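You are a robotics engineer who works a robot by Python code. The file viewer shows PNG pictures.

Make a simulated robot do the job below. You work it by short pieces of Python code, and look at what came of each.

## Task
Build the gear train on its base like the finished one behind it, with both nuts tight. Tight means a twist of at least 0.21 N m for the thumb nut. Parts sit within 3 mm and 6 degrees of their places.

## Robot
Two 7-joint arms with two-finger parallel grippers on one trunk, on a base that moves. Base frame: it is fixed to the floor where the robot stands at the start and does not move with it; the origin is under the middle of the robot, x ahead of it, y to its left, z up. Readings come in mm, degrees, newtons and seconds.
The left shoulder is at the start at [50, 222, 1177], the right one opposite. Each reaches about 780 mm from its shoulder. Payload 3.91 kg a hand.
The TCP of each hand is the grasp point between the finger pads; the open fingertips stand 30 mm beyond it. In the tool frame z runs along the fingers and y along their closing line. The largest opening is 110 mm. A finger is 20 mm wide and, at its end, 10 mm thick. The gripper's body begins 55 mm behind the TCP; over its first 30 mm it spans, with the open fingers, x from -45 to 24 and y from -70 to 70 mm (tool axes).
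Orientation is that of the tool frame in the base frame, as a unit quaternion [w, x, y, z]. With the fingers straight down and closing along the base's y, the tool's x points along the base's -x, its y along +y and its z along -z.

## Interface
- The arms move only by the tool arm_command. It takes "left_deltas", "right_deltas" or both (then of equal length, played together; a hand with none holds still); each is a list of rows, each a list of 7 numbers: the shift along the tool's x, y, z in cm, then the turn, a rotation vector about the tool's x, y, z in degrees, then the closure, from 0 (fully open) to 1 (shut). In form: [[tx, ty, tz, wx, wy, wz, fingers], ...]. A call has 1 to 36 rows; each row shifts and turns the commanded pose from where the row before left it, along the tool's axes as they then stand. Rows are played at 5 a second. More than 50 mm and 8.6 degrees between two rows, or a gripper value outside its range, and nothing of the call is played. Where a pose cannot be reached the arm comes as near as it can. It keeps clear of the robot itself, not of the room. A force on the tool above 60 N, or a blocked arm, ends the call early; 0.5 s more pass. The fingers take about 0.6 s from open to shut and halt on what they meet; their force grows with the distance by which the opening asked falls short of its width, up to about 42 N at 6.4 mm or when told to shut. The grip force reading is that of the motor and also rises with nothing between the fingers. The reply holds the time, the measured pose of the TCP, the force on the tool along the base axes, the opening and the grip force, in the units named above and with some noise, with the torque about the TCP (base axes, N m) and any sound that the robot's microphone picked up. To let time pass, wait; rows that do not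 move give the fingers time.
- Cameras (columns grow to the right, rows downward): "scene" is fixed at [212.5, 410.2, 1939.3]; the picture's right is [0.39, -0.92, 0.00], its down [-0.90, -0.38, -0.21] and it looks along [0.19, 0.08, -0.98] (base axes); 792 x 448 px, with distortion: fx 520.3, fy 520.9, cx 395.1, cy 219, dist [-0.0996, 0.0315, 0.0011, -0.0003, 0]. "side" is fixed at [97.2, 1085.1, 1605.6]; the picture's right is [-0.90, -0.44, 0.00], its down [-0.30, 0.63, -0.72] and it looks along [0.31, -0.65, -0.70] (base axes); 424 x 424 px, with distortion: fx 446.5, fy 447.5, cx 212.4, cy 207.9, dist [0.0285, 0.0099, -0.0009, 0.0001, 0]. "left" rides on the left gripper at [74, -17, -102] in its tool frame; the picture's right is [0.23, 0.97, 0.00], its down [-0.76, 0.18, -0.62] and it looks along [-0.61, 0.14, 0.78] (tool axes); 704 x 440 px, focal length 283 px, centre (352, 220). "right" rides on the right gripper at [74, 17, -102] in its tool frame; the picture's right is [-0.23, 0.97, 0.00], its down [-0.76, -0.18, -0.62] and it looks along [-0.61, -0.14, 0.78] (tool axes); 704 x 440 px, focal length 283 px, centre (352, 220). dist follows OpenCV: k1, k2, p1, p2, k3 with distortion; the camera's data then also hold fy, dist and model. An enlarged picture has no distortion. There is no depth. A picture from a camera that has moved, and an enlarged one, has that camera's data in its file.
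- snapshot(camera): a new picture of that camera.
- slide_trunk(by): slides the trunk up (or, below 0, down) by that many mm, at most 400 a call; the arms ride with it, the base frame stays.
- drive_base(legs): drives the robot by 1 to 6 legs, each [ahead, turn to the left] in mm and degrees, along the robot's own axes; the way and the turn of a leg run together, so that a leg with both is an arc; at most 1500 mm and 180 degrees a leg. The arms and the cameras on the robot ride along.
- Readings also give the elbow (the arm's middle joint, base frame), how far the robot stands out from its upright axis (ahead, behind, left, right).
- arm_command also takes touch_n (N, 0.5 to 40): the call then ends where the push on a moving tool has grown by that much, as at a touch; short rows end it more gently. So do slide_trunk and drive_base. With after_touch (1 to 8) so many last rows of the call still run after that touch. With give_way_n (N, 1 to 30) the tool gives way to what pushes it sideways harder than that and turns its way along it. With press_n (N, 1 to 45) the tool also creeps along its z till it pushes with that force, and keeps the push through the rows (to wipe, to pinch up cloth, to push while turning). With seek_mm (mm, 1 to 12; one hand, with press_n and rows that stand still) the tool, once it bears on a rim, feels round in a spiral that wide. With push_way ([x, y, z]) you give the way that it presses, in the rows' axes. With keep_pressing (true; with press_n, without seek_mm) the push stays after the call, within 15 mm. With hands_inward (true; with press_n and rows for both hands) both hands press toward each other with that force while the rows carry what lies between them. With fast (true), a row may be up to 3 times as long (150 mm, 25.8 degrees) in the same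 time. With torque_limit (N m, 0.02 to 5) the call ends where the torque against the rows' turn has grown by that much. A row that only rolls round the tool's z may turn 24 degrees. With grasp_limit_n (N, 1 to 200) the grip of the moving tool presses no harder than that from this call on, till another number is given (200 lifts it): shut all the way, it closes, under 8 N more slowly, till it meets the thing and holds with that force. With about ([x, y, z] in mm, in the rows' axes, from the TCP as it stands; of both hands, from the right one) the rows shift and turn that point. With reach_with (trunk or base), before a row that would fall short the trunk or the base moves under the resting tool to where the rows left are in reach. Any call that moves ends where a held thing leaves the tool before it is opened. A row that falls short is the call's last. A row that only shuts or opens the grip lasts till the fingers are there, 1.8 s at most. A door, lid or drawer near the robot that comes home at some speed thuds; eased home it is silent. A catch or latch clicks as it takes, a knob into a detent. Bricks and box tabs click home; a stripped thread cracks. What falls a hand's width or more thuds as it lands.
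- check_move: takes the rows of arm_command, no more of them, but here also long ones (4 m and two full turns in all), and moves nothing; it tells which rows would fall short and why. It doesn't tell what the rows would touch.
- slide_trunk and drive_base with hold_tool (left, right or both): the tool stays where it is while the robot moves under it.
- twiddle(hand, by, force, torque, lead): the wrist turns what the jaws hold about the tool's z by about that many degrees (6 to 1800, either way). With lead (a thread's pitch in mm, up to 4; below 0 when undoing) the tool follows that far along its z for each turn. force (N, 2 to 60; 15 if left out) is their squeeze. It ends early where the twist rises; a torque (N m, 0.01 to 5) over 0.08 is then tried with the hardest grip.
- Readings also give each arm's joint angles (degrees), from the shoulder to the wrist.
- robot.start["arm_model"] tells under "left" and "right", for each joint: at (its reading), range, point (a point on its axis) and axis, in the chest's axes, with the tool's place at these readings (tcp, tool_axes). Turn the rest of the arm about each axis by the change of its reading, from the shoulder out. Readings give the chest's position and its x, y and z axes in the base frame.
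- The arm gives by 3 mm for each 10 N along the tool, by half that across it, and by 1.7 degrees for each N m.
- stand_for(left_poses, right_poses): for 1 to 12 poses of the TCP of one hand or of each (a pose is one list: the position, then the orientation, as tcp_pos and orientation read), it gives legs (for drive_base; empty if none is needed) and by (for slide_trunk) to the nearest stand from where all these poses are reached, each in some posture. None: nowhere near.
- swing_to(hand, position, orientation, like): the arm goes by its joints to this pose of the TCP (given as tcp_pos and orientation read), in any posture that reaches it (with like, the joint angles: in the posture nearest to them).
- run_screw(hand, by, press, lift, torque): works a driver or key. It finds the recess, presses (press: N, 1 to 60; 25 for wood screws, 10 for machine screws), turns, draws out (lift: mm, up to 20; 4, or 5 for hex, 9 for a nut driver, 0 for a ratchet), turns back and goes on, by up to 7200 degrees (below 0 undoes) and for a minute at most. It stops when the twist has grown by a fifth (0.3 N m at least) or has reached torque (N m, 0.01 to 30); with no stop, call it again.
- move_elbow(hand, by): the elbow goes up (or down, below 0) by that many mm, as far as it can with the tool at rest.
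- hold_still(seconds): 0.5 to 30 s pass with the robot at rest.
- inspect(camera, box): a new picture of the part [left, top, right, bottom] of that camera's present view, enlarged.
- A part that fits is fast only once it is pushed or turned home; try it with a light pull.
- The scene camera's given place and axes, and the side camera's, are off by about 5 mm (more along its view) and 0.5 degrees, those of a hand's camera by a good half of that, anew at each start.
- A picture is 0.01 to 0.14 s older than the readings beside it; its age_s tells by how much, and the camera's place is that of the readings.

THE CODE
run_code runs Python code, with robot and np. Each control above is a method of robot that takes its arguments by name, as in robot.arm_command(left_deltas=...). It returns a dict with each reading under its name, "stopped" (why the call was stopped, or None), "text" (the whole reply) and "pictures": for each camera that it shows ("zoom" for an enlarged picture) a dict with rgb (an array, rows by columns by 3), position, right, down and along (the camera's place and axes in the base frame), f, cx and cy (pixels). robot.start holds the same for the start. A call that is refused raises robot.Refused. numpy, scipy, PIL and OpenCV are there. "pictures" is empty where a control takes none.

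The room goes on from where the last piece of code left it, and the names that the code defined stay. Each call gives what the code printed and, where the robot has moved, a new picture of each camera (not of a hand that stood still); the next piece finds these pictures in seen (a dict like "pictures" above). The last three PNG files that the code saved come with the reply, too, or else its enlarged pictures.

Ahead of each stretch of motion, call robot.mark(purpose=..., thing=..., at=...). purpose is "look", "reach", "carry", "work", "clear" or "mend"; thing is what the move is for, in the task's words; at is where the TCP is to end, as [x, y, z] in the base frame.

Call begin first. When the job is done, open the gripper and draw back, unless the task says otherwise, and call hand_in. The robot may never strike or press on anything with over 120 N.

Request:
begin()

```text
The code runs in /workdir/runs/start0.
time_s: 0.0
left_tcp_pos: [349.8, 386.3, 1195.1]
left_orientation: [0.0, 0.0, 1.0, -0.001]
left_ft_force: [-0.3, -0.9, -0.5]
left_torque: [0.01, 0.03, 0.0]
left_gripper_width: 110.0
left_finger_force: 0.1
left_joint angles: [-1.3, 125.5, 15.2, 102.0, 127.5, -93.9, 18.6]
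left_elbow: [76.0, 461.9, 1352.7]
right_tcp_pos: [274.6, 54.9, 1189.3]
right_orientation: [0.001, 0.0, 1.0, 0.001]
right_ft_force: [0.1, -0.1, -0.1]
right_torque: [0.01, -0.02, 0.01]
right_gripper_width: 109.9
right_finger_force: 0.0
right_joint angles: [112.2, 2.6, -70.4, 99.3, -63.9, 105.1, -75.9]
right_elbow: [323.1, -218.4, 1297.6]
trunk travel left (down, up): [-419.0, 64.0]
robot x, y, heading: [3.0, 0.3, 0.0]
stands out: [395.0, 293.0, 533.0, 293.0]
chest position: [-0.8, -0.3, 1175.2]
chest axes: [[1.0, 0.0, 0.0], [0.0, 1.0, 0.0], [0.0, 0.0, 1.0]]
at 0 s; pictures: scene, right, left, side
```

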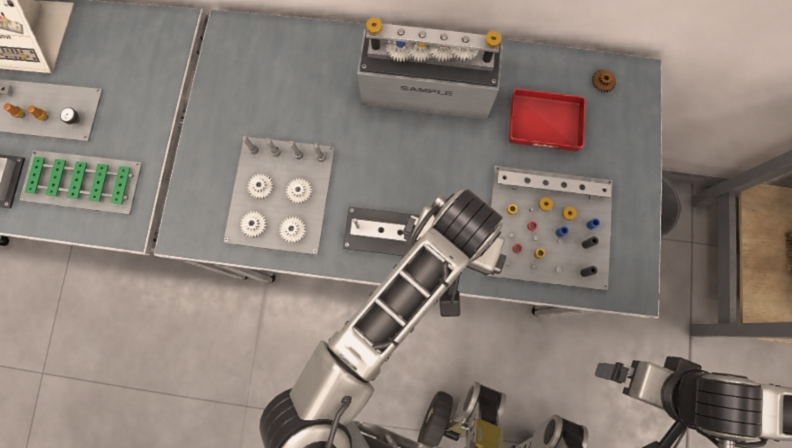

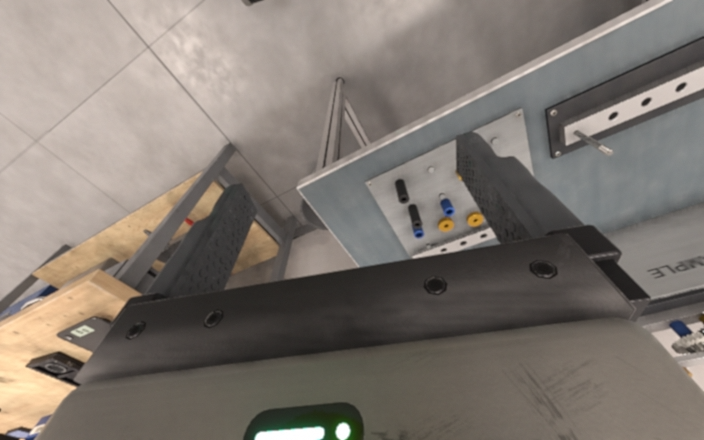

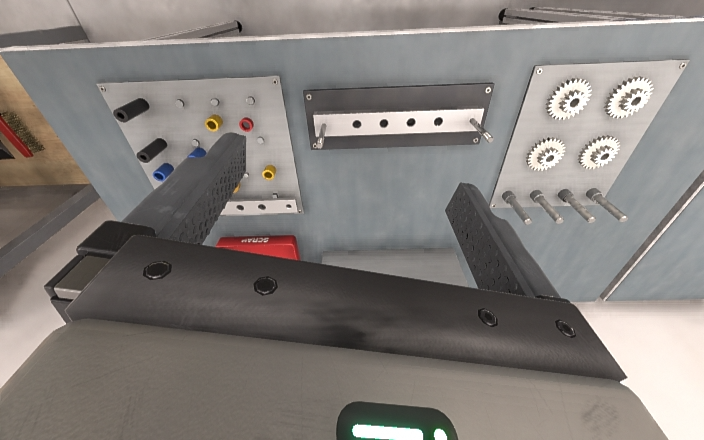

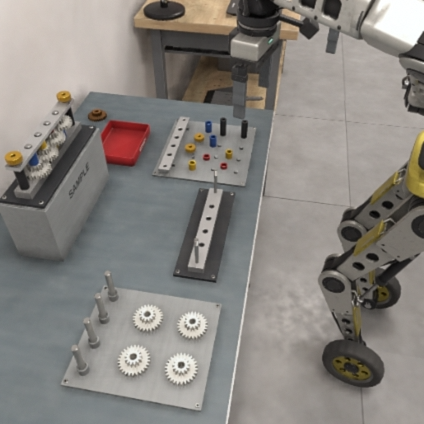

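```python
import cv2, json
from PIL import Image
print(robot.start.keys())
print(robot.start['arm_model'])
def save(p,name): Image.fromarray(np.asarray(p['rgb']).astype(np.uint8)).save(name)
Z={}
def zoom(cam,box,name):
    r=robot.inspect(camera=cam,box=box); p=r['pictures']['zoom']; Z[name]=p; save(p,name+'.png'); return p
p=zoom('scene',[350,0,510,120],'s_sample')
print({k:(v if k!='rgb' else v.shape) for k,v in p.items()})
p=zoom('side',[0,80,120,220],'d_sample')
p=zoom('scene',[480,155,630,300],'s_tray')
for c,p in robot.start['pictures'].items(): print(c,{k:(v if k!='rgb' else v.shape) for k,v in p.items()})
```

```text
dict_keys(['stopped', 'text', 'time_s', 'left_tcp_pos', 'left_orientation', 'left_ft_force', 'left_torque', 'left_gripper_width', 'left_finger_force', 'left_joint angles', 'left_elbow', 'right_tcp_pos', 'right_orientation', 'right_ft_force', 'right_torque', 'right_gripper_width', 'right_finger_force', 'right_joint angles', 'right_elbow', 'trunk travel left (down, up)', 'robot x, y, heading', 'stands out', 'chest position', 'chest axes', 'pictures', 'arm_model'])
{'left': {'at': [-1.25, 125.47, 15.25, 102.0, 127.52, -93.87, 18.65], 'range': [[-66.0, 170.0], [-23.0, 147.0], [-147.0, 147.0], [2.0, 144.0], [-164.0, 164.0], [-115.0, 115.0], [-172.0, 172.0]], 'point': [[50.0, 157.8, 0.0], [50.0, 222.2, 0.0], [51.1, 295.0, 51.8], [73.2, 461.6, 176.5], [164.6, 447.5, 194.9], [349.7, 385.1, 208.3], [349.8, 385.1, 153.3]], 'axis': [[0.0, -1.0, 0.0], [0.9998, 0.0, -0.0219], [-0.0127, -0.8144, -0.5802], [0.2458, 0.5599, -0.7913], [-0.9454, 0.3187, -0.0681], [-0.3194, -0.9476, 0.0], [-0.0006, 0.0002, 1.0]], 'slides': [False, False, False, False, False, False, False], 'tcp': [349.8, 385.0, 18.3], 'tool_axes': [[-1.0, -0.0004, -0.0006], [-0.0004, 1.0, -0.0002], [0.0006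, -0.0002, -1.0]]}, 'right': {'at': [112.18, 2.64, -70.38, 99.32, -63.89, 105.1, -75.9], 'range': [[-66.0, 170.0], [-23.0, 147.0], [-147.0, 147.0], [2.0, 144.0], [-164.0, 164.0], [-115.0, 115.0], [-172.0, 172.0]], 'point': [[50.0, -157.8, 0.0], [50.0, -222.2, 0.0], [132.6, -226.4, 33.7], [323.6, -217.1, 118.8], [319.9, -128.7, 151.4], [273.8, 54.6, 202.7], [273.8, 54.7, 147.7]], 'axis': [[0.0, -1.0, 0.0], [0.3775, 0.0, -0.926], [0.925, -0.0461, 0.3771], [-0.3699, -0.3354, 0.8664], [-0.2352, 0.936, 0.2619], [-0.9699, -0.2436, -0.0005], [0.0001, 0.0015, -1.0]], 'slides': [False, False, False, False, False, False, False], 'tcp': [273.8, 54.9, 12.7], 'tool_axes': [[-1.0, 0.0, -0.0001], [0.0, 1.0, 0.0015], [0.0001, 0.0015, -1.0]]}}
{'position': array([ 212.5,  410.2, 1939.3]), 'right': array([ 0.3862, -0.9224,  0.    ]), 'down': array([-0.9025, -0.3778, -0.2068]), 'along': array([ 0.1908,  0.0799, -0.9784]), 'f': 1866.6, 'cx': 267.3, 'cy': 803.4, 'age_s': 0.101, 'rgb': (447, 792, 3)}
scene {'position': array([ 212.5,  410.2, 1939.3]), 'right': array([ 0.3862, -0.9224,  0.    ]), 'down': array([-0.9025, -0.3778, -0.2068]), 'along': array([ 0.1908,  0.0799, -0.9784]), 'f': 520.3, 'cx': 395.1, 'cy': 219.0, 'fy': 520.9, 'dist': array([-0.0996,  0.0315,  0.0011, -0.0003,  0.    ]), 'model': 'radial', 'age_s': 0.101, 'rgb': (448, 792, 3)}
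right {'position': array([ 200.2,   71.7, 1292.8]), 'right': array([2.257e-01, 9.742e-01, 6.000e-04]), 'down': array([ 0.7622, -0.177 ,  0.6227]), 'along': array([ 0.6068, -0.14  , -0.7824]), 'f': 283.3, 'cx': 352.0, 'cy': 220.0, 'age_s': 0.048, 'rgb': (440, 704, 3)}
left {'position': array([ 276.3,  367.8, 1297.6]), 'right': array([-0.2287,  0.9735,  0.    ]), 'down': array([0.761 , 0.1788, 0.6235]), 'along': array([ 0.607 ,  0.1426, -0.7818]), 'f': 283.3, 'cx': 352.0, 'cy': 220.0, 'age_s': 0.042, 'rgb': (440, 704, 3)}
side {'position': array([  97.2, 1085.1, 1605.6]), 'right': array([-0.8997, -0.4366,  0.    ]), 'down': array([-0.3035,  0.6255, -0.7187]), 'along': array([ 0.3138, -0.6466, -0.6953]), 'f': 446.5, 'cx': 212.4, 'cy': 207.9, 'fy': 447.5, 'dist': array([ 0.0285,  0.0099, -0.0009,  0.0001,  0.    ]), 'model': 'radial', 'age_s': 0.09, 'rgb': (424, 424, 3)}
at 0 s; pictures: s_sample.png, d_sample.png, s_tray.png
```

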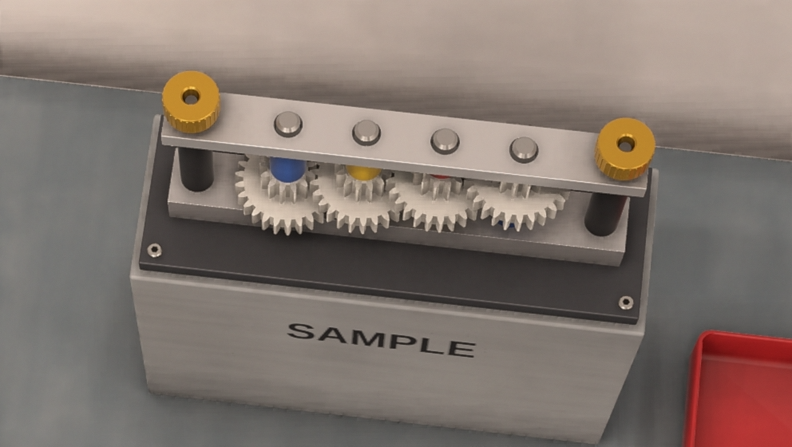

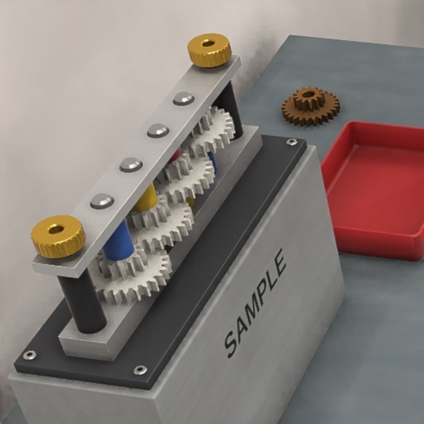

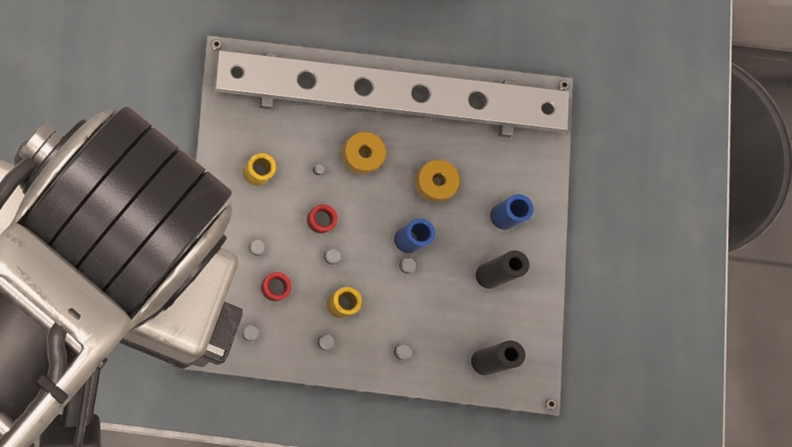

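```python
p=zoom('scene',[375,20,490,80],'s_sample2')
p=zoom('side',[10,105,82,177],'d_sample2')
p=zoom('scene',[215,125,345,260],'s_gears')
```

```text
at 0 s; pictures: s_sample2.png, d_sample2.png, s_gears.png
```

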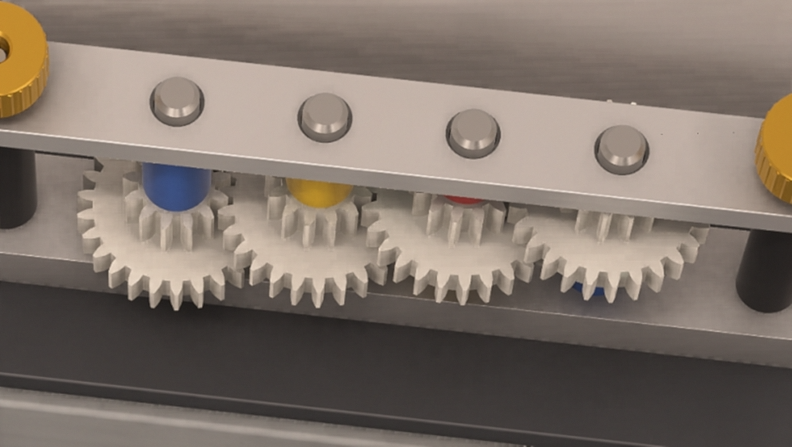

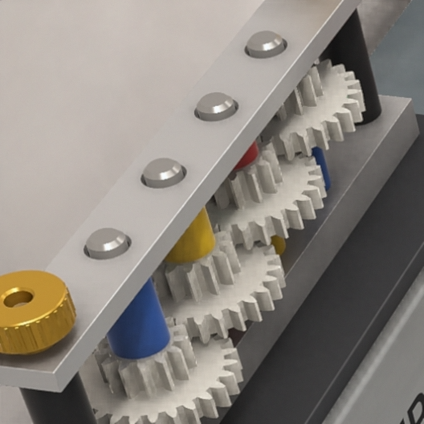

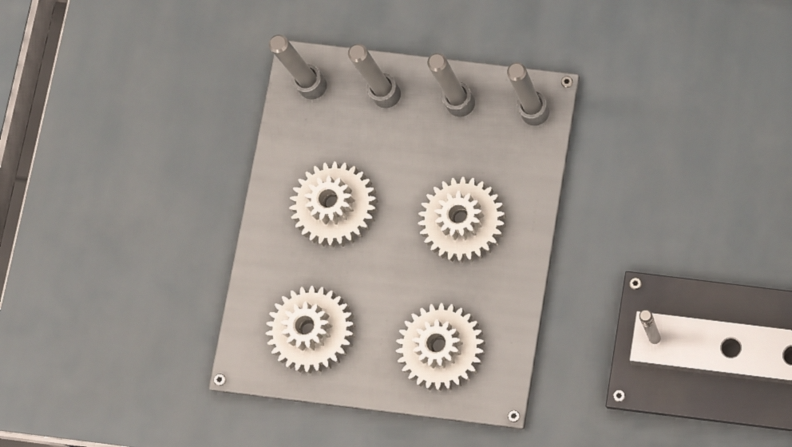

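```python
p=zoom('side',[150,95,260,205],'d_tray')
p=zoom('side',[150,165,270,285],'d_base')
p=zoom('side',[55,255,225,425],'d_gears')
for n in ['d_tray','d_base','d_gears']:
    Image.open(n+'.png').resize((848,848),Image.LANCZOS).save(n+'.png')
```

```text
Traceback (most recent call last):
  File "code3", line 4, in <module>
    p=zoom('side',[55,255,225,425],'d_gears')
  File "code1", line 9, in zoom
    r=robot.inspect(camera=cam,box=box); p=r['pictures']['zoom']; Z[name]=p; save(p,name+'.png'); return p
Refused: 425 is not a number from 0 to 424
at 0 s; pictures: d_tray.png, d_base.png
```

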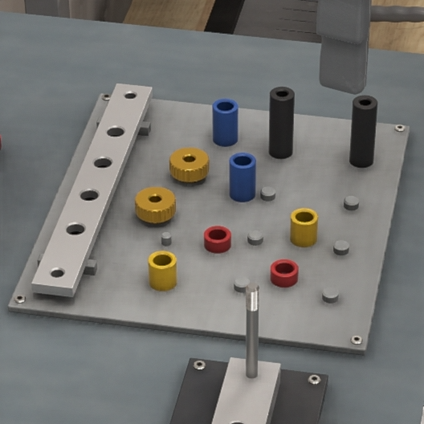

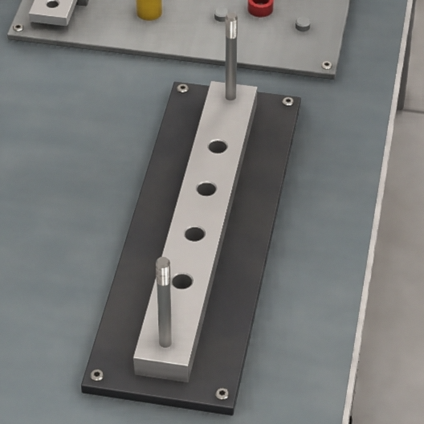

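```python
p=zoom('left',[295,60,505,180],'l_base')
p=zoom('left',[480,50,700,235],'l_gears')
p=zoom('left',[90,70,310,225],'l_tray')
```

```text
at 0 s; pictures: l_base.png, l_gears.png, l_tray.png
```

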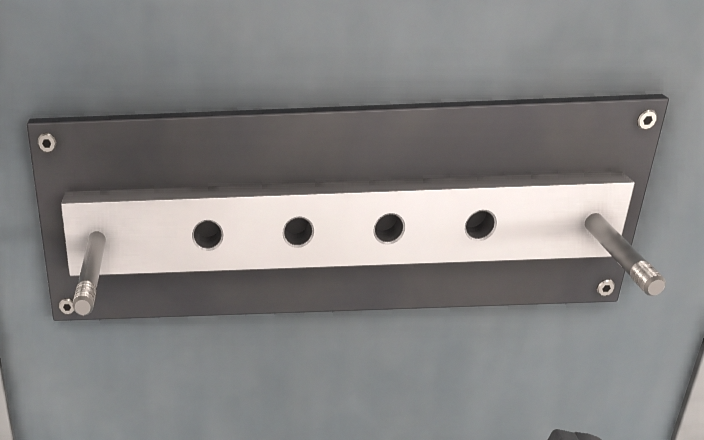

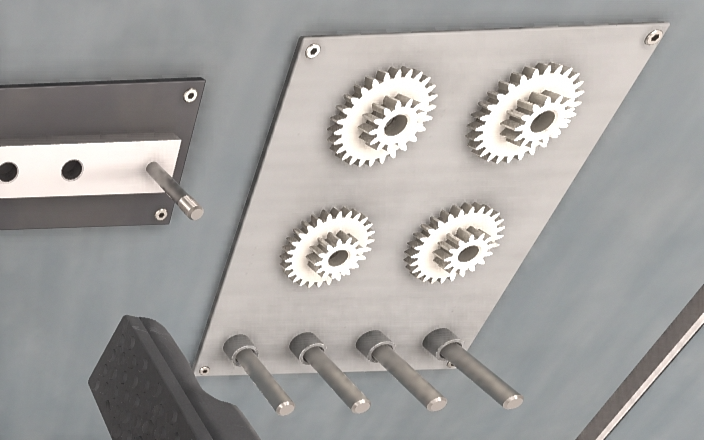

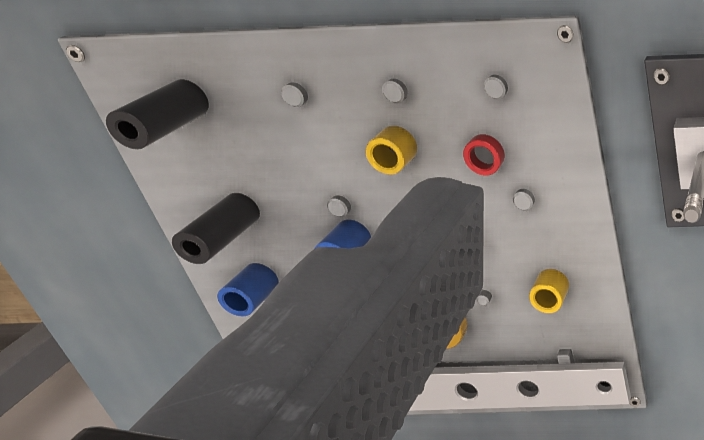

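```python
from scipy.spatial.transform import Rotation as Rot
from scipy.optimize import least_squares
np.set_printoptions(precision=2,suppress=True,linewidth=160)
def ray(p,u,v):
    d=np.array(p['right'])*(u-p['cx'])/p['f']+np.array(p['down'])*(v-p['cy'])/p.get('fy',p['f'])+np.array(p['along'])
    return np.array(p['position'],float),d/np.linalg.norm(d)
def tri(obs):
    A=np.zeros((3,3));b=np.zeros(3);rs=[]
    for n,u,v in obs:
        o,d=ray(Z[n] if isinstance(n,str) else n,u,v); M=np.eye(3)-np.outer(d,d);A+=M;b+=M@o;rs.append((o,M))
    x=np.linalg.solve(A,b)
    return x,np.array([np.linalg.norm(M@(x-o)) for o,M in rs])
def onz(n,u,v,z):
    o,d=ray(Z[n] if isinstance(n,str) else n,u,v); return o+d*(z-o[2])/d[2]
def proj(p,X):
    p=Z[p] if isinstance(p,str) else p
    d=np.array(X)-p['position']; zz=d@p['along']
    return np.stack([p['cx']+p['f']*(d@p['right'])/zz,p['cy']+p['f']*(d@p['down'])/zz],-1)
print('hole1',tri([('l_base',480.5,224.5),('d_base',182,281.5),('s_gears',731,348)]))
print('hole4',tri([('l_base',207.5,234.5),('d_base',218,147)]))
print('studL top',tri([('l_base',656,287),('d_base',163,261),('s_gears',645,315)]))
print('studR top',tri([('l_base',82,307),('d_base',232,19)]))
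print('screw',tri([('l_base',647,119),('d_base',222,393),('s_gears',619,395.5)]))
print('screw',tri([('l_base',606,288),('d_base',97,374.5),('s_gears',635.5,283)]))
print('black',tri([('l_tray',127,130),('d_tray',365,102),('s_tray',513,354)]))
print('red',tri([('l_tray',483,157),('d_tray',284.5,268),('s_tray',277,286)]))
p=zoom('side',[55,255,224,424],'d_gears')
p=zoom('right',[360,100,540,262],'r_tray')
p=zoom('right',[535,35,704,165],'r_base')
```

```text
hole1 (array([390.57, 520.85, 880.54]), array([4.19, 5.75, 7.85]))
hole4 (array([424.04, 409.61, 882.12]), array([2.71, 2.71]))
studL top (array([377.23, 568.05, 953.32]), array([3.65, 5.63, 7.43]))
studR top (array([437.75, 362.04, 951.26]), array([2.01, 2.01]))
screw (array([336.64, 576.16, 866.77]), array([4.19, 5.83, 7.82]))
screw (array([408.44, 596.23, 866.85]), array([4.06, 5.89, 8.07]))
black (array([475.37,  88.21, 909.04]), array([3.09, 5.56, 5.21]))
red (array([467.14, 242.15, 869.85]), array([4.23, 5.71, 6.44]))
at 0 s; pictures: d_gears.png, r_tray.png, r_base.png
```

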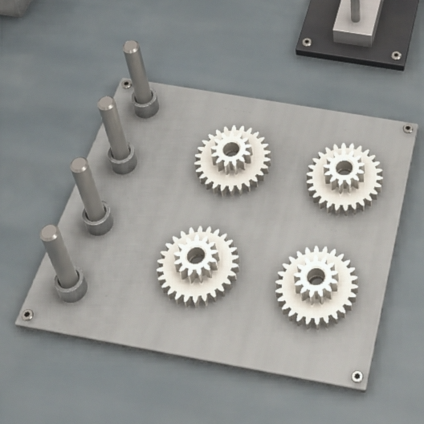

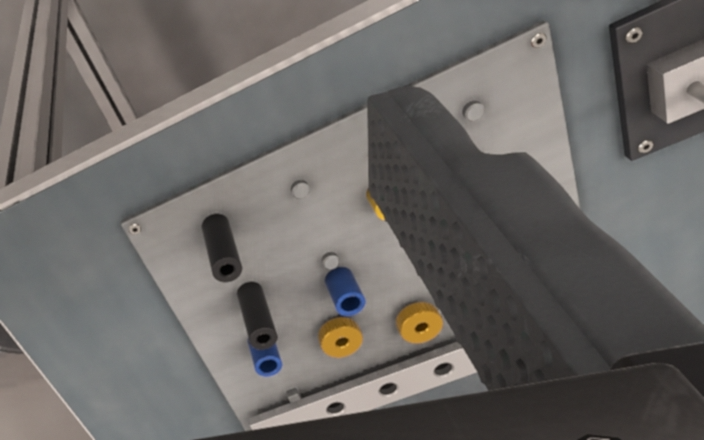

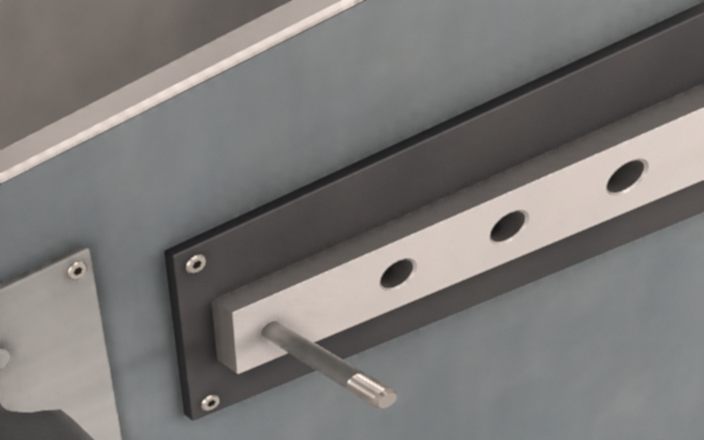

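```python
OBS={
's_gears':dict(gFL=(219.5,379.5),gFR=(514,415.5),gBR=(567,81.5),bFL=(619,395.5),bBL=(635.5,283),h1=(731,348),sLt=(645,315),
   gA=(329,198.5),gB=(458,214),gC=(305,325),gD=(436.5,343),shA=(279,42.5),shB=(357,51.5),shC=(436,61),shD=(516,70.5)),
'd_gears':dict(gFL=(357,376.5),gFR=(408,128.5),gBR=(127,84),gBL=(27.5,314.5),bFL=(396.5,55),bBL=(307,42.5),
   gA=(196,255),gB=(231,149),gC=(316.5,275.5),gD=(344.5,167),shA=(48.5,232),shB=(80,163.5),shC=(106.5,102),shD=(131,45.5)),
'l_gears':dict(gFL=(654,37),gFR=(313,50.5),gBR=(204.5,370.5),bFL=(191,95.5),bBL=(161,215),h1=(71.5,169.5),sLt=(196.5,213.5),
   gA=(469,253),gB=(338,258),gC=(542.5,121.5),gD=(396,125),shA=(513.5,402),shB=(437,404.5),shC=(361,407),shD=(286,409.5)),
'l_base':dict(bFL=(647,119),bBL=(606,288),bFR=(46.5,143),bBR=(67,306.5),h1=(480.5,224.5),h2=(389.5,228),h3=(298.5,231),h4=(207.5,234.5),sLt=(656,287),sRt=(82,307)),
'd_base':dict(bFL=(222,393),bBL=(97,374.5),bFR=(288,101),bBR=(183,88),h1=(182,281.5),h2=(194.5,234),h3=(206.5,189),h4=(218,147),sLt=(163,261),sRt=(232,19),tFL=(327,65),tBL=(18.5,27.5)),
'r_base':dict(bFR=(195.5,264),bBR=(210,402.5),h4=(398,273.5),h3=(508.5,226),h2=(626.5,175.5),sRt=(387,400),tFL=(77.5,270.5)),
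'r_tray':dict(tFL=(538,40.5),tFR=(135,229),bFR=(634,35),bBR=(645.5,147),k1=(227,269),k2=(263,338.5),b1=(350,303.5),b2=(268,365.5),n1=(422,327),n2=(342,342),p6=(335.5,408),p5=(388.5,389)),
'l_tray':dict(tFL=(565,34),tFR=(75,53),tBL=(635,401.5),bFR=(661.5,76),bBR=(678,216),k1=(127,130),k2=(191,248),b2=(235.5,301.5),r1=(483,157),y1=(385,156.5),y2=(546.5,298),pL=(604,386.5),p1=(528,388.5),p2=(467,390.5)),
's_tray':dict(tFR=(551.5,404),tBL=(217,44.5),tBR=(564.5,85),k1=(513,354),k2=(516,263),b1=(420,232),b2=(519,208),r1=(277,286),r2=(322.5,218),y1=(346,301),y2=(261,167),n1=(365.5,151),n2=(439,179),pL=(237,72),p1=(306.5,79.5),p2=(363.5,86.5),p3=(420.5,93.5),p4=(478,100),pR=(548,108.5)),
'd_tray':dict(tFL=(357,339.5),tFR=(400,128),tBL=(20.5,299),tBR=(106,97.5),bFR=(314.5,379),bBR=(199.5,364.5),k1=(365,102),k2=(282,93),b1=(242.5,160),b2=(225,105),r1=(284.5,268),r2=(217.5,234),y1=(304,216),y2=(162.5,259.5),n1=(155,199),n2=(189,160),pL=(57,272.5),p1=(75.5,229),p2=(89.5,195),p3=(102.5,162.5),p4=(115,131.5),pR=(130,95.5)),
}
OBS['r_tray']['p4']=OBS['r_tray'].pop('p6');OBS['r_tray']['p3']=OBS['r_tray'].pop('p5')
camof=lambda n:{'s':0,'d':1,'l':2,'r':3}[n[0]]
def corr(p,c):
    # c: 3 shift (camera axes), 3 rot deg (camera axes)
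    B=np.stack([p['right'],p['down'],p['along']],1); U,_,Vt=np.linalg.svd(B);B=U@Vt
    B2=B@Rot.from_rotvec(np.radians(c[3:6])).as_matrix()
    q=dict(p);q['position']=np.array(p['position'])+B@c[:3];q['right'],q['down'],q['along']=B2.T
    return q
names=sorted({k for o in OBS.values() for k in o}); names=[k for k in names if sum(k in o for o in OBS.values())>1 and len({camof(n) for n,o in OBS.items() if k in o})>1]
X0=np.array([tri([(n,*o[k]) for n,o in OBS.items() if k in o])[0] for k in names])
groups=[['bFL','bBL','bFR','bBR'],['gFL','gFR','gBR','tFL','tFR','tBL','tBR'],['h1','h2','h3','h4'],['sLt','sRt'],['gA','gB','gC','gD'],['shA','shB','shC','shD'],['pL','p1','p2','p3','p4','pR']]
def res(x):
    C=x[:24].reshape(4,6);X=dict(zip(names,x[24:].reshape(-1,3)));r=[]
    for n,o in OBS.items():
        q=corr(Z[n],C[camof(n)])
        for k,uv in o.items():
            if k in X: r+=list((proj(q,X[k])-uv)/0.7)
    for i in range(4):
        s=1 if i<2 else .55
        r+=list(C[i]/(s*np.array([3,3,6,.3,.3,.3])))
    for g in groups:
        z=np.array([X[k][2] for k in g]); r+=list((z-z.mean())/0.1)
    return np.array(r)
s=least_squares(res,np.r_[np.zeros(24),X0.ravel()],loss='soft_l1')
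CAL=s.x[:24].reshape(4,6);P=dict(zip(names,s.x[24:].reshape(-1,3)))
print(CAL,np.sqrt(np.mean(s.fun**2)),np.abs(s.fun).max())
for k in names: print(k,P[k])
d=P['h1']-P['h4'];print(np.linalg.norm(d)/3,np.degrees(np.arctan2(-d[0],d[1])))
d=P['sLt']-P['sRt'];print(np.linalg.norm(d),np.degrees(np.arctan2(-d[0],d[1])))
d=P['pL']-P['pR'];print(np.linalg.norm(d),np.degrees(np.arctan2(-d[0],d[1])))
```

```text
[[ 0.19 -2.51 -5.39  0.22 -0.41  0.18]
 [ 1.93  0.43  0.1  -0.1   0.19 -0.08]
 [-0.56 -0.54 -0.33 -0.05  0.06 -0.12]
 [ 0.73  0.09  0.61  0.02 -0.01  0.41]] 0.5204611998280976 4.928039532509193
b1 [532.08 171.97 893.74]
b2 [573.54 115.44 894.01]
bBL [407.3  599.78 867.46]
bBR [475.56 353.   867.46]
bFL [335.32 579.76 867.47]
bFR [403.53 333.18 867.44]
gA [379.57 803.99 883.42]
gB [402.62 721.63 883.42]
gBR [516.95 697.97 865.21]
gC [298.31 781.1  883.42]
gD [319.97 698.53 883.43]
gFL [246.29 822.73 865.2 ]
gFR [297.52 637.28 865.2 ]
h1 [389.25 524.13 881.61]
h2 [399.82 485.95 881.61]
h3 [410.44 447.43 881.61]
h4 [421.1  409.04 881.62]
k1 [471.27  95.71 915.1 ]
k2 [529.63 111.92 915.18]
n1 [576.01 222.89 879.69]
n2 [576.87 169.1  878.94]
p1 [608.96 277.71 879.81]
p2 [619.57 239.36 879.82]
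p3 [630.32 200.86 879.82]
p4 [641.17 162.27 879.81]
pL [595.97 324.87 879.82]
pR [654.02 115.2  879.81]
r1 [464.26 246.88 873.93]
r2 [521.35 233.73 874.61]
sLt [376.17 571.38 953.65]
sRt [434.28 361.68 953.65]
shA [449.71 854.81 943.09]
shB [462.84 806.06 943.11]
shC [476.38 757.74 943.11]
shD [489.79 709.36 943.13]
tBL [614.55 344.45 865.21]
tBR [680.97 105.72 865.2 ]
tFL [395.3  283.89 865.22]
tFR [461.25  45.05 865.21]
y1 [470.43 201.2  885.06]
y2 [536.2  286.56 884.55]
39.805509553136474 15.471647474191862
217.59879640179568 15.491077016657586
217.54993246304403 15.476622259354738
at 0 s; pictures: none, as the robot has not moved
```

```python
def zc(cam,box,name):
    p=zoom(cam,box,name); Z[name]=corr(p,CAL[['scene','side','left','right'].index(cam)]); return Z[name]
ZR=dict(Z)
for n in list(Z): Z[n]=corr(ZR[n],CAL[camof(n)])
TH=15.48
U=np.array([np.cos(np.radians(TH)),np.sin(np.radians(TH)),0]);V=np.array([-U[1],U[0],0]);W=np.array([0,0,1.])
O=(P['h1']+P['h4'])/2*np.array([1,1,0])
def loc(X): X=np.array(X)-O; return np.array([X@U,X@V,X[2]])
for k in names: print(k,loc(P[k]))
# sample
S={'sh1':[('s_sample2',177,97),('d_sample2',107,237)],'sh4':[('s_sample2',622,146),('d_sample2',265,39)],
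'nutL':[('s_sample',191,96),('d_sample',57,230)],'nutR':[('s_sample',626,143),('d_sample',209,44)],
'plFL':[('s_sample',162.5,135),('d_sample',74,269)],'barFL':[('s_sample',167.5,203),('d_sample',108,342)],'scrFL':[('s_sample',154,250),('d_sample',140,370)]}
for k,o in S.items():
    x,e=tri(o);print(k,loc(x),e)
zc('scene',[236,168,318,248],'s_g4')
zc('side',[62,264,134,336],'d_sh')
zc('side',[180,110,252,182],'d_sp')
for n in ['d_sh','d_sp']:
    Image.open(n+'.png').resize((848,848),Image.LANCZOS).save(n+'.png')
Image.open('s_g4.png').crop((160,0,640,447)).resize((960,894),Image.LANCZOS).save('s_g4.png')
```

```text
b1 [  43.67 -317.8   893.74]
b2 [  68.54 -383.34  894.01]
bBL [ 37.6  127.8  867.46]
bBR [  37.52 -128.25  867.46]
bFL [-37.11 127.72 867.47]
bFR [ -37.19 -128.13  867.44]
gA [ 65.38 332.   883.42]
gB [ 65.61 246.48 883.42]
gBR [169.48 193.16 865.21]
gC [-19.04 331.63 883.42]
gD [-20.2  246.28 883.43]
gFL [-58.06 385.64 865.2 ]
gFR [-58.19 193.24 865.2 ]
h1 [  0.01  59.71 881.61]
h2 [  0.01  20.09 881.61]
h3 [ -0.04 -19.86 881.61]
h4 [ -0.01 -59.71 881.62]
k1 [ -35.28 -375.06  915.1 ]
k2 [  25.28 -375.01  915.18]
n1 [  99.6  -280.44  879.69]
n2 [  86.07 -332.51  878.94]
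p1 [ 145.98 -236.41  879.81]
p2 [ 145.97 -276.2   879.82]
p3 [ 146.06 -316.17  879.82]
p4 [ 146.21 -356.25  879.81]
pL [ 146.05 -187.5   879.82]
pR [ 146.03 -405.05  879.81]
r1 [  -1.7  -227.5   873.93]
r2 [  49.81 -255.42  874.61]
sLt [  0.02 108.74 953.65]
sRt [   0.06 -108.86  953.65]
shA [146.54 362.26 943.09]
shB [146.18 311.78 943.11]
shC [146.33 261.59 943.11]
shD [146.34 211.39 943.13]
tBL [ 169.18 -173.58  865.21]
tBR [ 169.48 -421.38  865.2 ]
tFL [ -58.28 -173.43  865.22]
tFR [ -58.47 -421.21  865.21]
y1 [  -7.94 -273.17  885.06]
y2 [  78.22 -208.46  884.55]
sh1 [ 331.44   59.59 1097.01] [0.13 0.13]
sh4 [ 331.53  -59.88 1096.8 ] [0.28 0.28]
nutL [ 332.08  108.53 1108.88] [0.18 0.18]
nutR [ 331.88 -108.87 1109.04] [0.29 0.29]
plFL [ 319.39  122.23 1091.98] [0.08 0.08]
barFL [ 314.72  122.52 1034.5 ] [0.02 0.02]
scrFL [ 294.93  128.15 1019.11] [0.16 0.16]
at 0 s; pictures: d_sh.png, d_sp.png, s_g4.png
```

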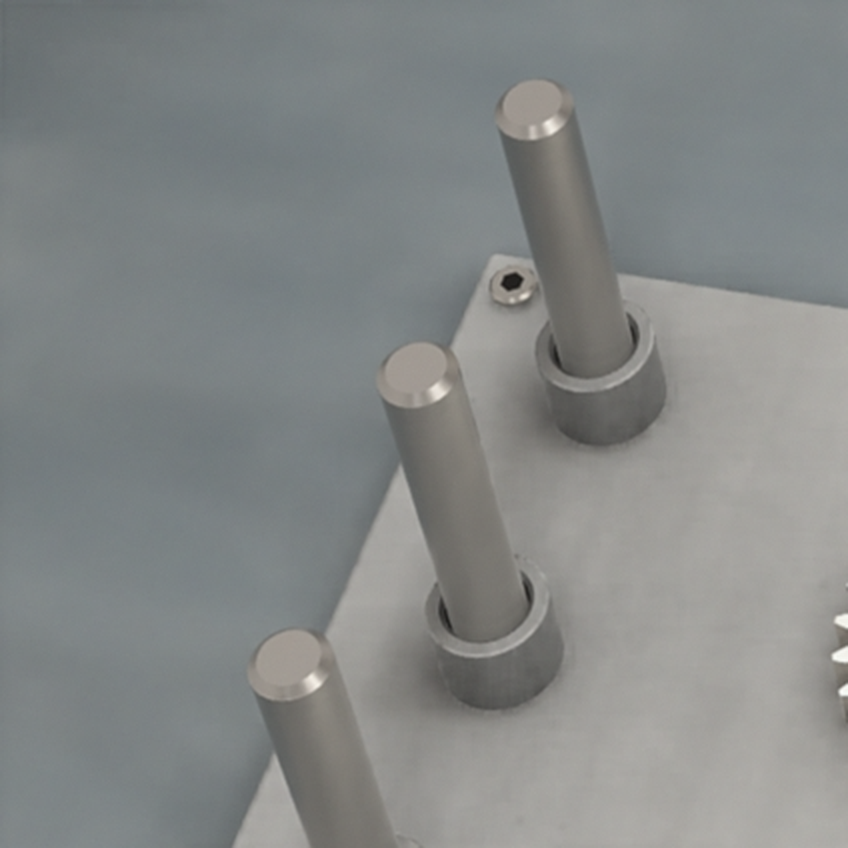

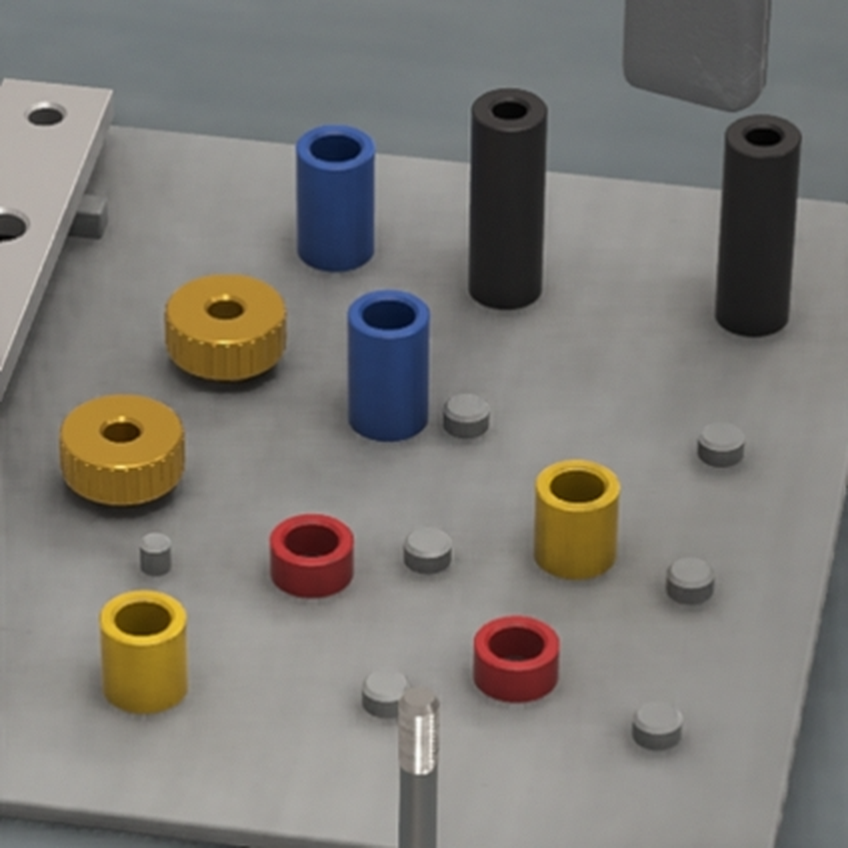

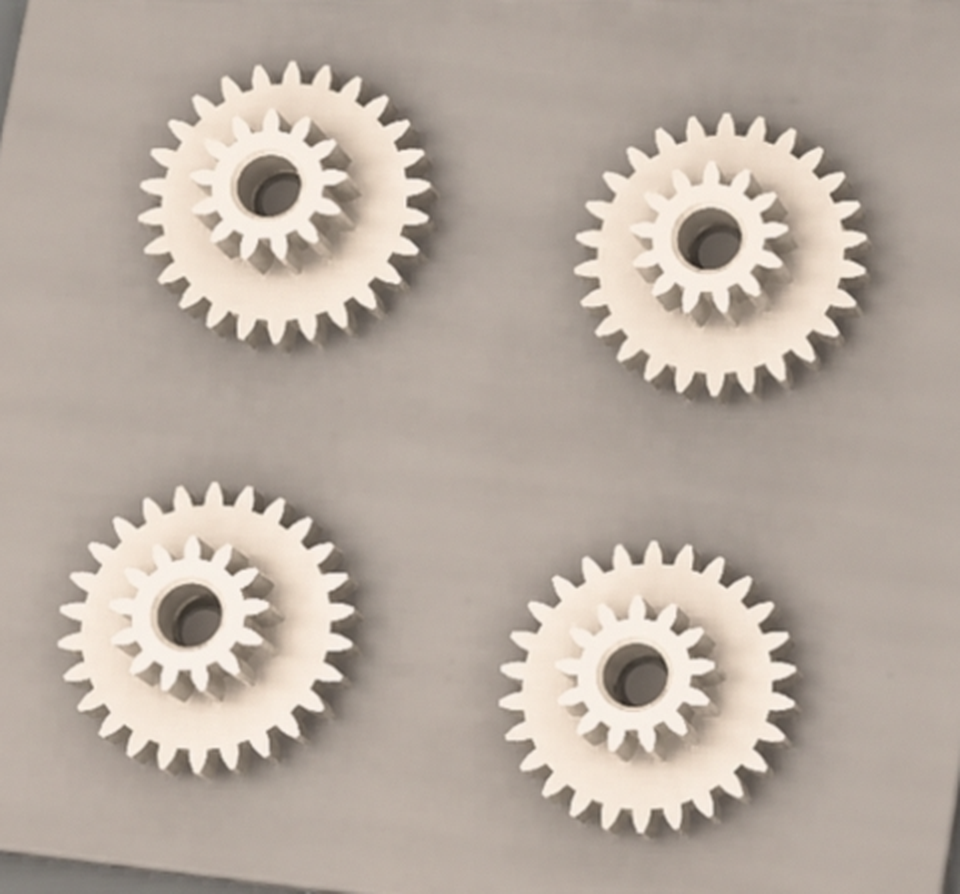

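```python
def wor(u,v,z): return O+u*U+v*V+np.array([0,0,z])
def rect(p,c,half,sc=10):
    # picture of plane z=c[2] round local c; up = +u, left = +v
    p=Z[p] if isinstance(p,str) else p
    hu,hv=(half,half) if np.isscalar(half) else half
    uu=c[0]+hu-np.arange(int(2*hu*sc)+1)/sc; vv=c[1]+hv-np.arange(int(2*hv*sc)+1)/sc
    X=O+uu[:,None,None]*U+vv[None,:,None]*V+np.array([0,0,c[2]])
    m=proj(p,X).astype(np.float32)
    return cv2.remap(np.asarray(p['rgb']).astype(np.uint8),m[...,0],m[...,1],cv2.INTER_CUBIC)
def samp(p,X):
    p=Z[p] if isinstance(p,str) else p
    m=proj(p,X).astype(np.float32)
    if m.ndim==2: m=m[None]
    return cv2.remap(np.asarray(p['rgb']).astype(np.float32),m[...,0],m[...,1],cv2.INTER_LINEAR)
def ring(p,c,r,n=720):
    a=np.arange(n)*2*np.pi/n
    return a,samp(p,wor(*c)+r*(np.cos(a)[:,None]*U+np.sin(a)[:,None]*V))[0].mean(-1)
L={k:loc(P[k]) for k in names}
ims=[]
for g in ['gA','gB','gC','gD']:
    for z,r in [(872.5,26),(883.4,13)]:
        a,I=ring('s_g4',[L[g][0],L[g][1],z],r);F=np.fft.rfft(I);k=np.argmax(abs(F[8:60]))+8
        print(g,z,k,np.degrees(-np.angle(F[k]))/k)
for pn in ['s_g4','d_gears','l_gears']:
    row=[]
    for z in [872.0,883.4]:
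        im=rect(pn,[L['gD'][0],L['gD'][1],z],32,6)
        for r in [6,15,28]: cv2.circle(im,(192,192),r*6,(255,0,0),1)
        row.append(im)
    ims.append(np.vstack(row))
Image.fromarray(np.hstack(ims)).save('a.png')
def dia(n,px,k): return px*((P[k]-Z[n]['position'])@Z[n]['along'])/Z[n]['f']
print('shaft',dia('d_sh',75/2,'shD'),'blue',dia('d_sp',82/2,'b1'),dia('d_sp',54/2,'b1'),'black',dia('d_sp',76/2,'k2'),dia('d_sp',37/2,'k2'),'nut',dia('d_sp',124/2,'n1'),dia('d_sp',38/2,'n1'),'stud',dia('d_sp',39/2,'sRt'),'peg',dia('d_sp',49/2,'r1'))
ims=[rect('s_tray',[146,-296,879.8],(25,130),4),rect('l_base',[0,0,881.6],(25,130),4),rect('s_sample',[331.6,0,1092],(25,130),4)]
Image.fromarray(np.vstack(ims)).save('b.png')
```

```text
gA 872.5 26 -6.83278069129357
gA 883.4 13 7.347613408015325
gB 872.5 26 6.905922522911658
gB 883.4 13 6.738819415752705
gC 872.5 26 -6.8762371356670675
gC 883.4 13 6.998556283804087
gD 872.5 26 -6.852885319636418
gD 883.4 13 7.16578380878155
shaft 11.736457148953134 blue 19.034698931059392 12.535045637526915 black 17.97638681429513 8.751662001696312 nut 28.559437508405775 8.752085688059834 stud 7.609175618523654 peg 10.85562085233042
at 0 s; pictures: a.png, b.png
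```

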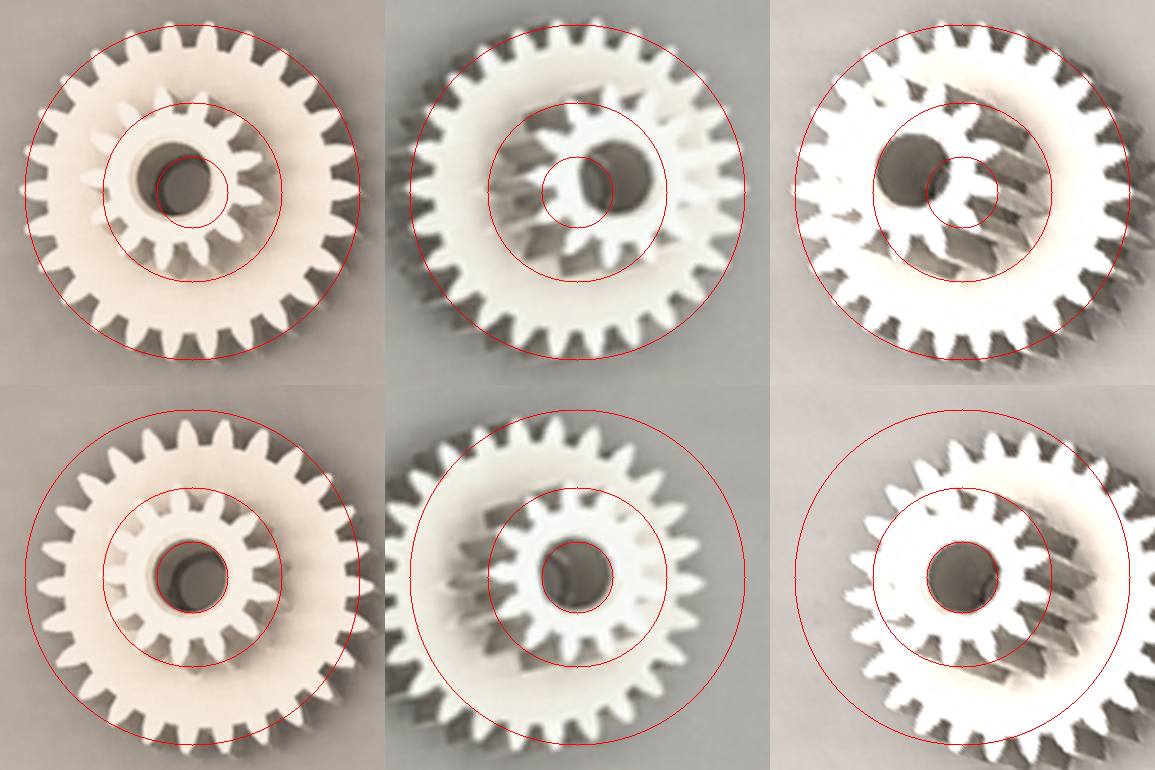

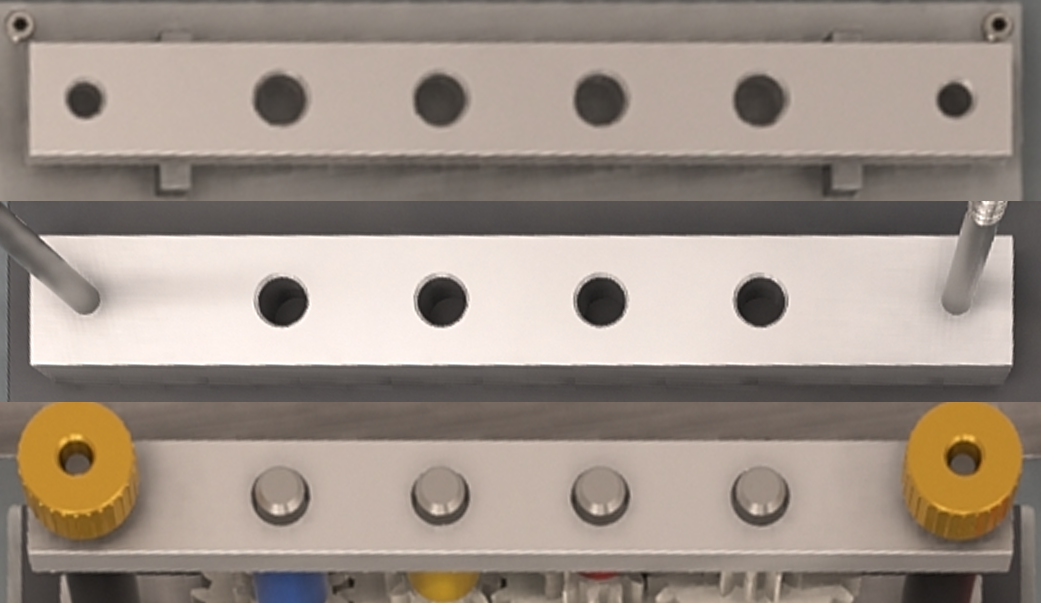

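```python
def undist(cam,u,v):
    p=robot.start['pictures'][cam];K=np.array([[p['f'],0,p['cx']],[0,p['fy'],p['cy']],[0,0,1]])
    x=cv2.undistortPoints(np.array([[[u,v]]],float),K,p['dist'],P=K)[0,0]
    return corr(p,CAL[['scene','side'].index(cam)]),x[0],x[1]
for uv,z in [((155,255),860),((659,317),860),((271,278),0),((534,311),0),((692,335),860)]:
    print(uv,loc(onz(*undist('scene',*uv),z)))
print('robot',loc([3,0.3,0]))
print('wheel',onz(*undist('side',352,372),80),onz(*undist('side',383,293),80))
def Rtool(yaw):
    # fingers down; yaw 0 = closing along the table's length, camera toward the robot
    return Rot.from_euler('z',TH+yaw,degrees=True).as_matrix()@np.diag([-1.,1,-1])
def quat(R): q=Rot.from_matrix(R).as_quat(); return [q[3],q[0],q[1],q[2]]
def qR(q): return Rot.from_quat([q[1],q[2],q[3],q[0]]).as_matrix()
def pose(u,v,z,yaw): return [float(x) for x in list(wor(u,v,z))+quat(Rtool(yaw))]
lp=[pose(146,362,950,90),pose(146,362,1050,90),pose(-20,246,895,90),pose(-20,332,895,90),pose(0,-60,940,90),pose(0,60,912,90),pose(0,-60,1050,90)]
rp=[pose(146,-296,900,-90),pose(-35,-375,920,-90),pose(0,-227,895,-90),pose(0,109,930,-90),pose(0,109,1030,-90),pose(0,20,912,-90),pose(68,-383,900,-90)]
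print(robot.stand_for(left_poses=lp,right_poses=rp))
zc('side',[224,0,424,200],'d_arm'); zc('side',[224,124,424,424],'d_leg');zc('scene',[380,170,540,330],'s_hand')
```

```text
(155, 255) [-110.25  537.71  860.  ]
(659, 317) [-108.65 -541.31  860.  ]
(271, 278) [-67.82 499.39   0.  ]
(534, 311) [ -68.25 -491.07    0.  ]
(692, 335) [-138.2  -614.36  860.  ]
robot [-512.04 -342.03    0.  ]
wheel [-33.33 201.72  80.  ] [ -69.44 -188.81   80.  ]
{'stopped': None, 'text': 'legs: [[0.0, 78.7], [382.4, 0.0], [0.0, -63.7]]\nby: 0.0', 'legs': [[0.0, 78.7], [382.4, 0.0], [0.0, -63.7]], 'by': 0.0, 'pictures': {}}
at 0 s; pictures: scene, side, d_arm.png, d_leg.png, s_hand.png
```

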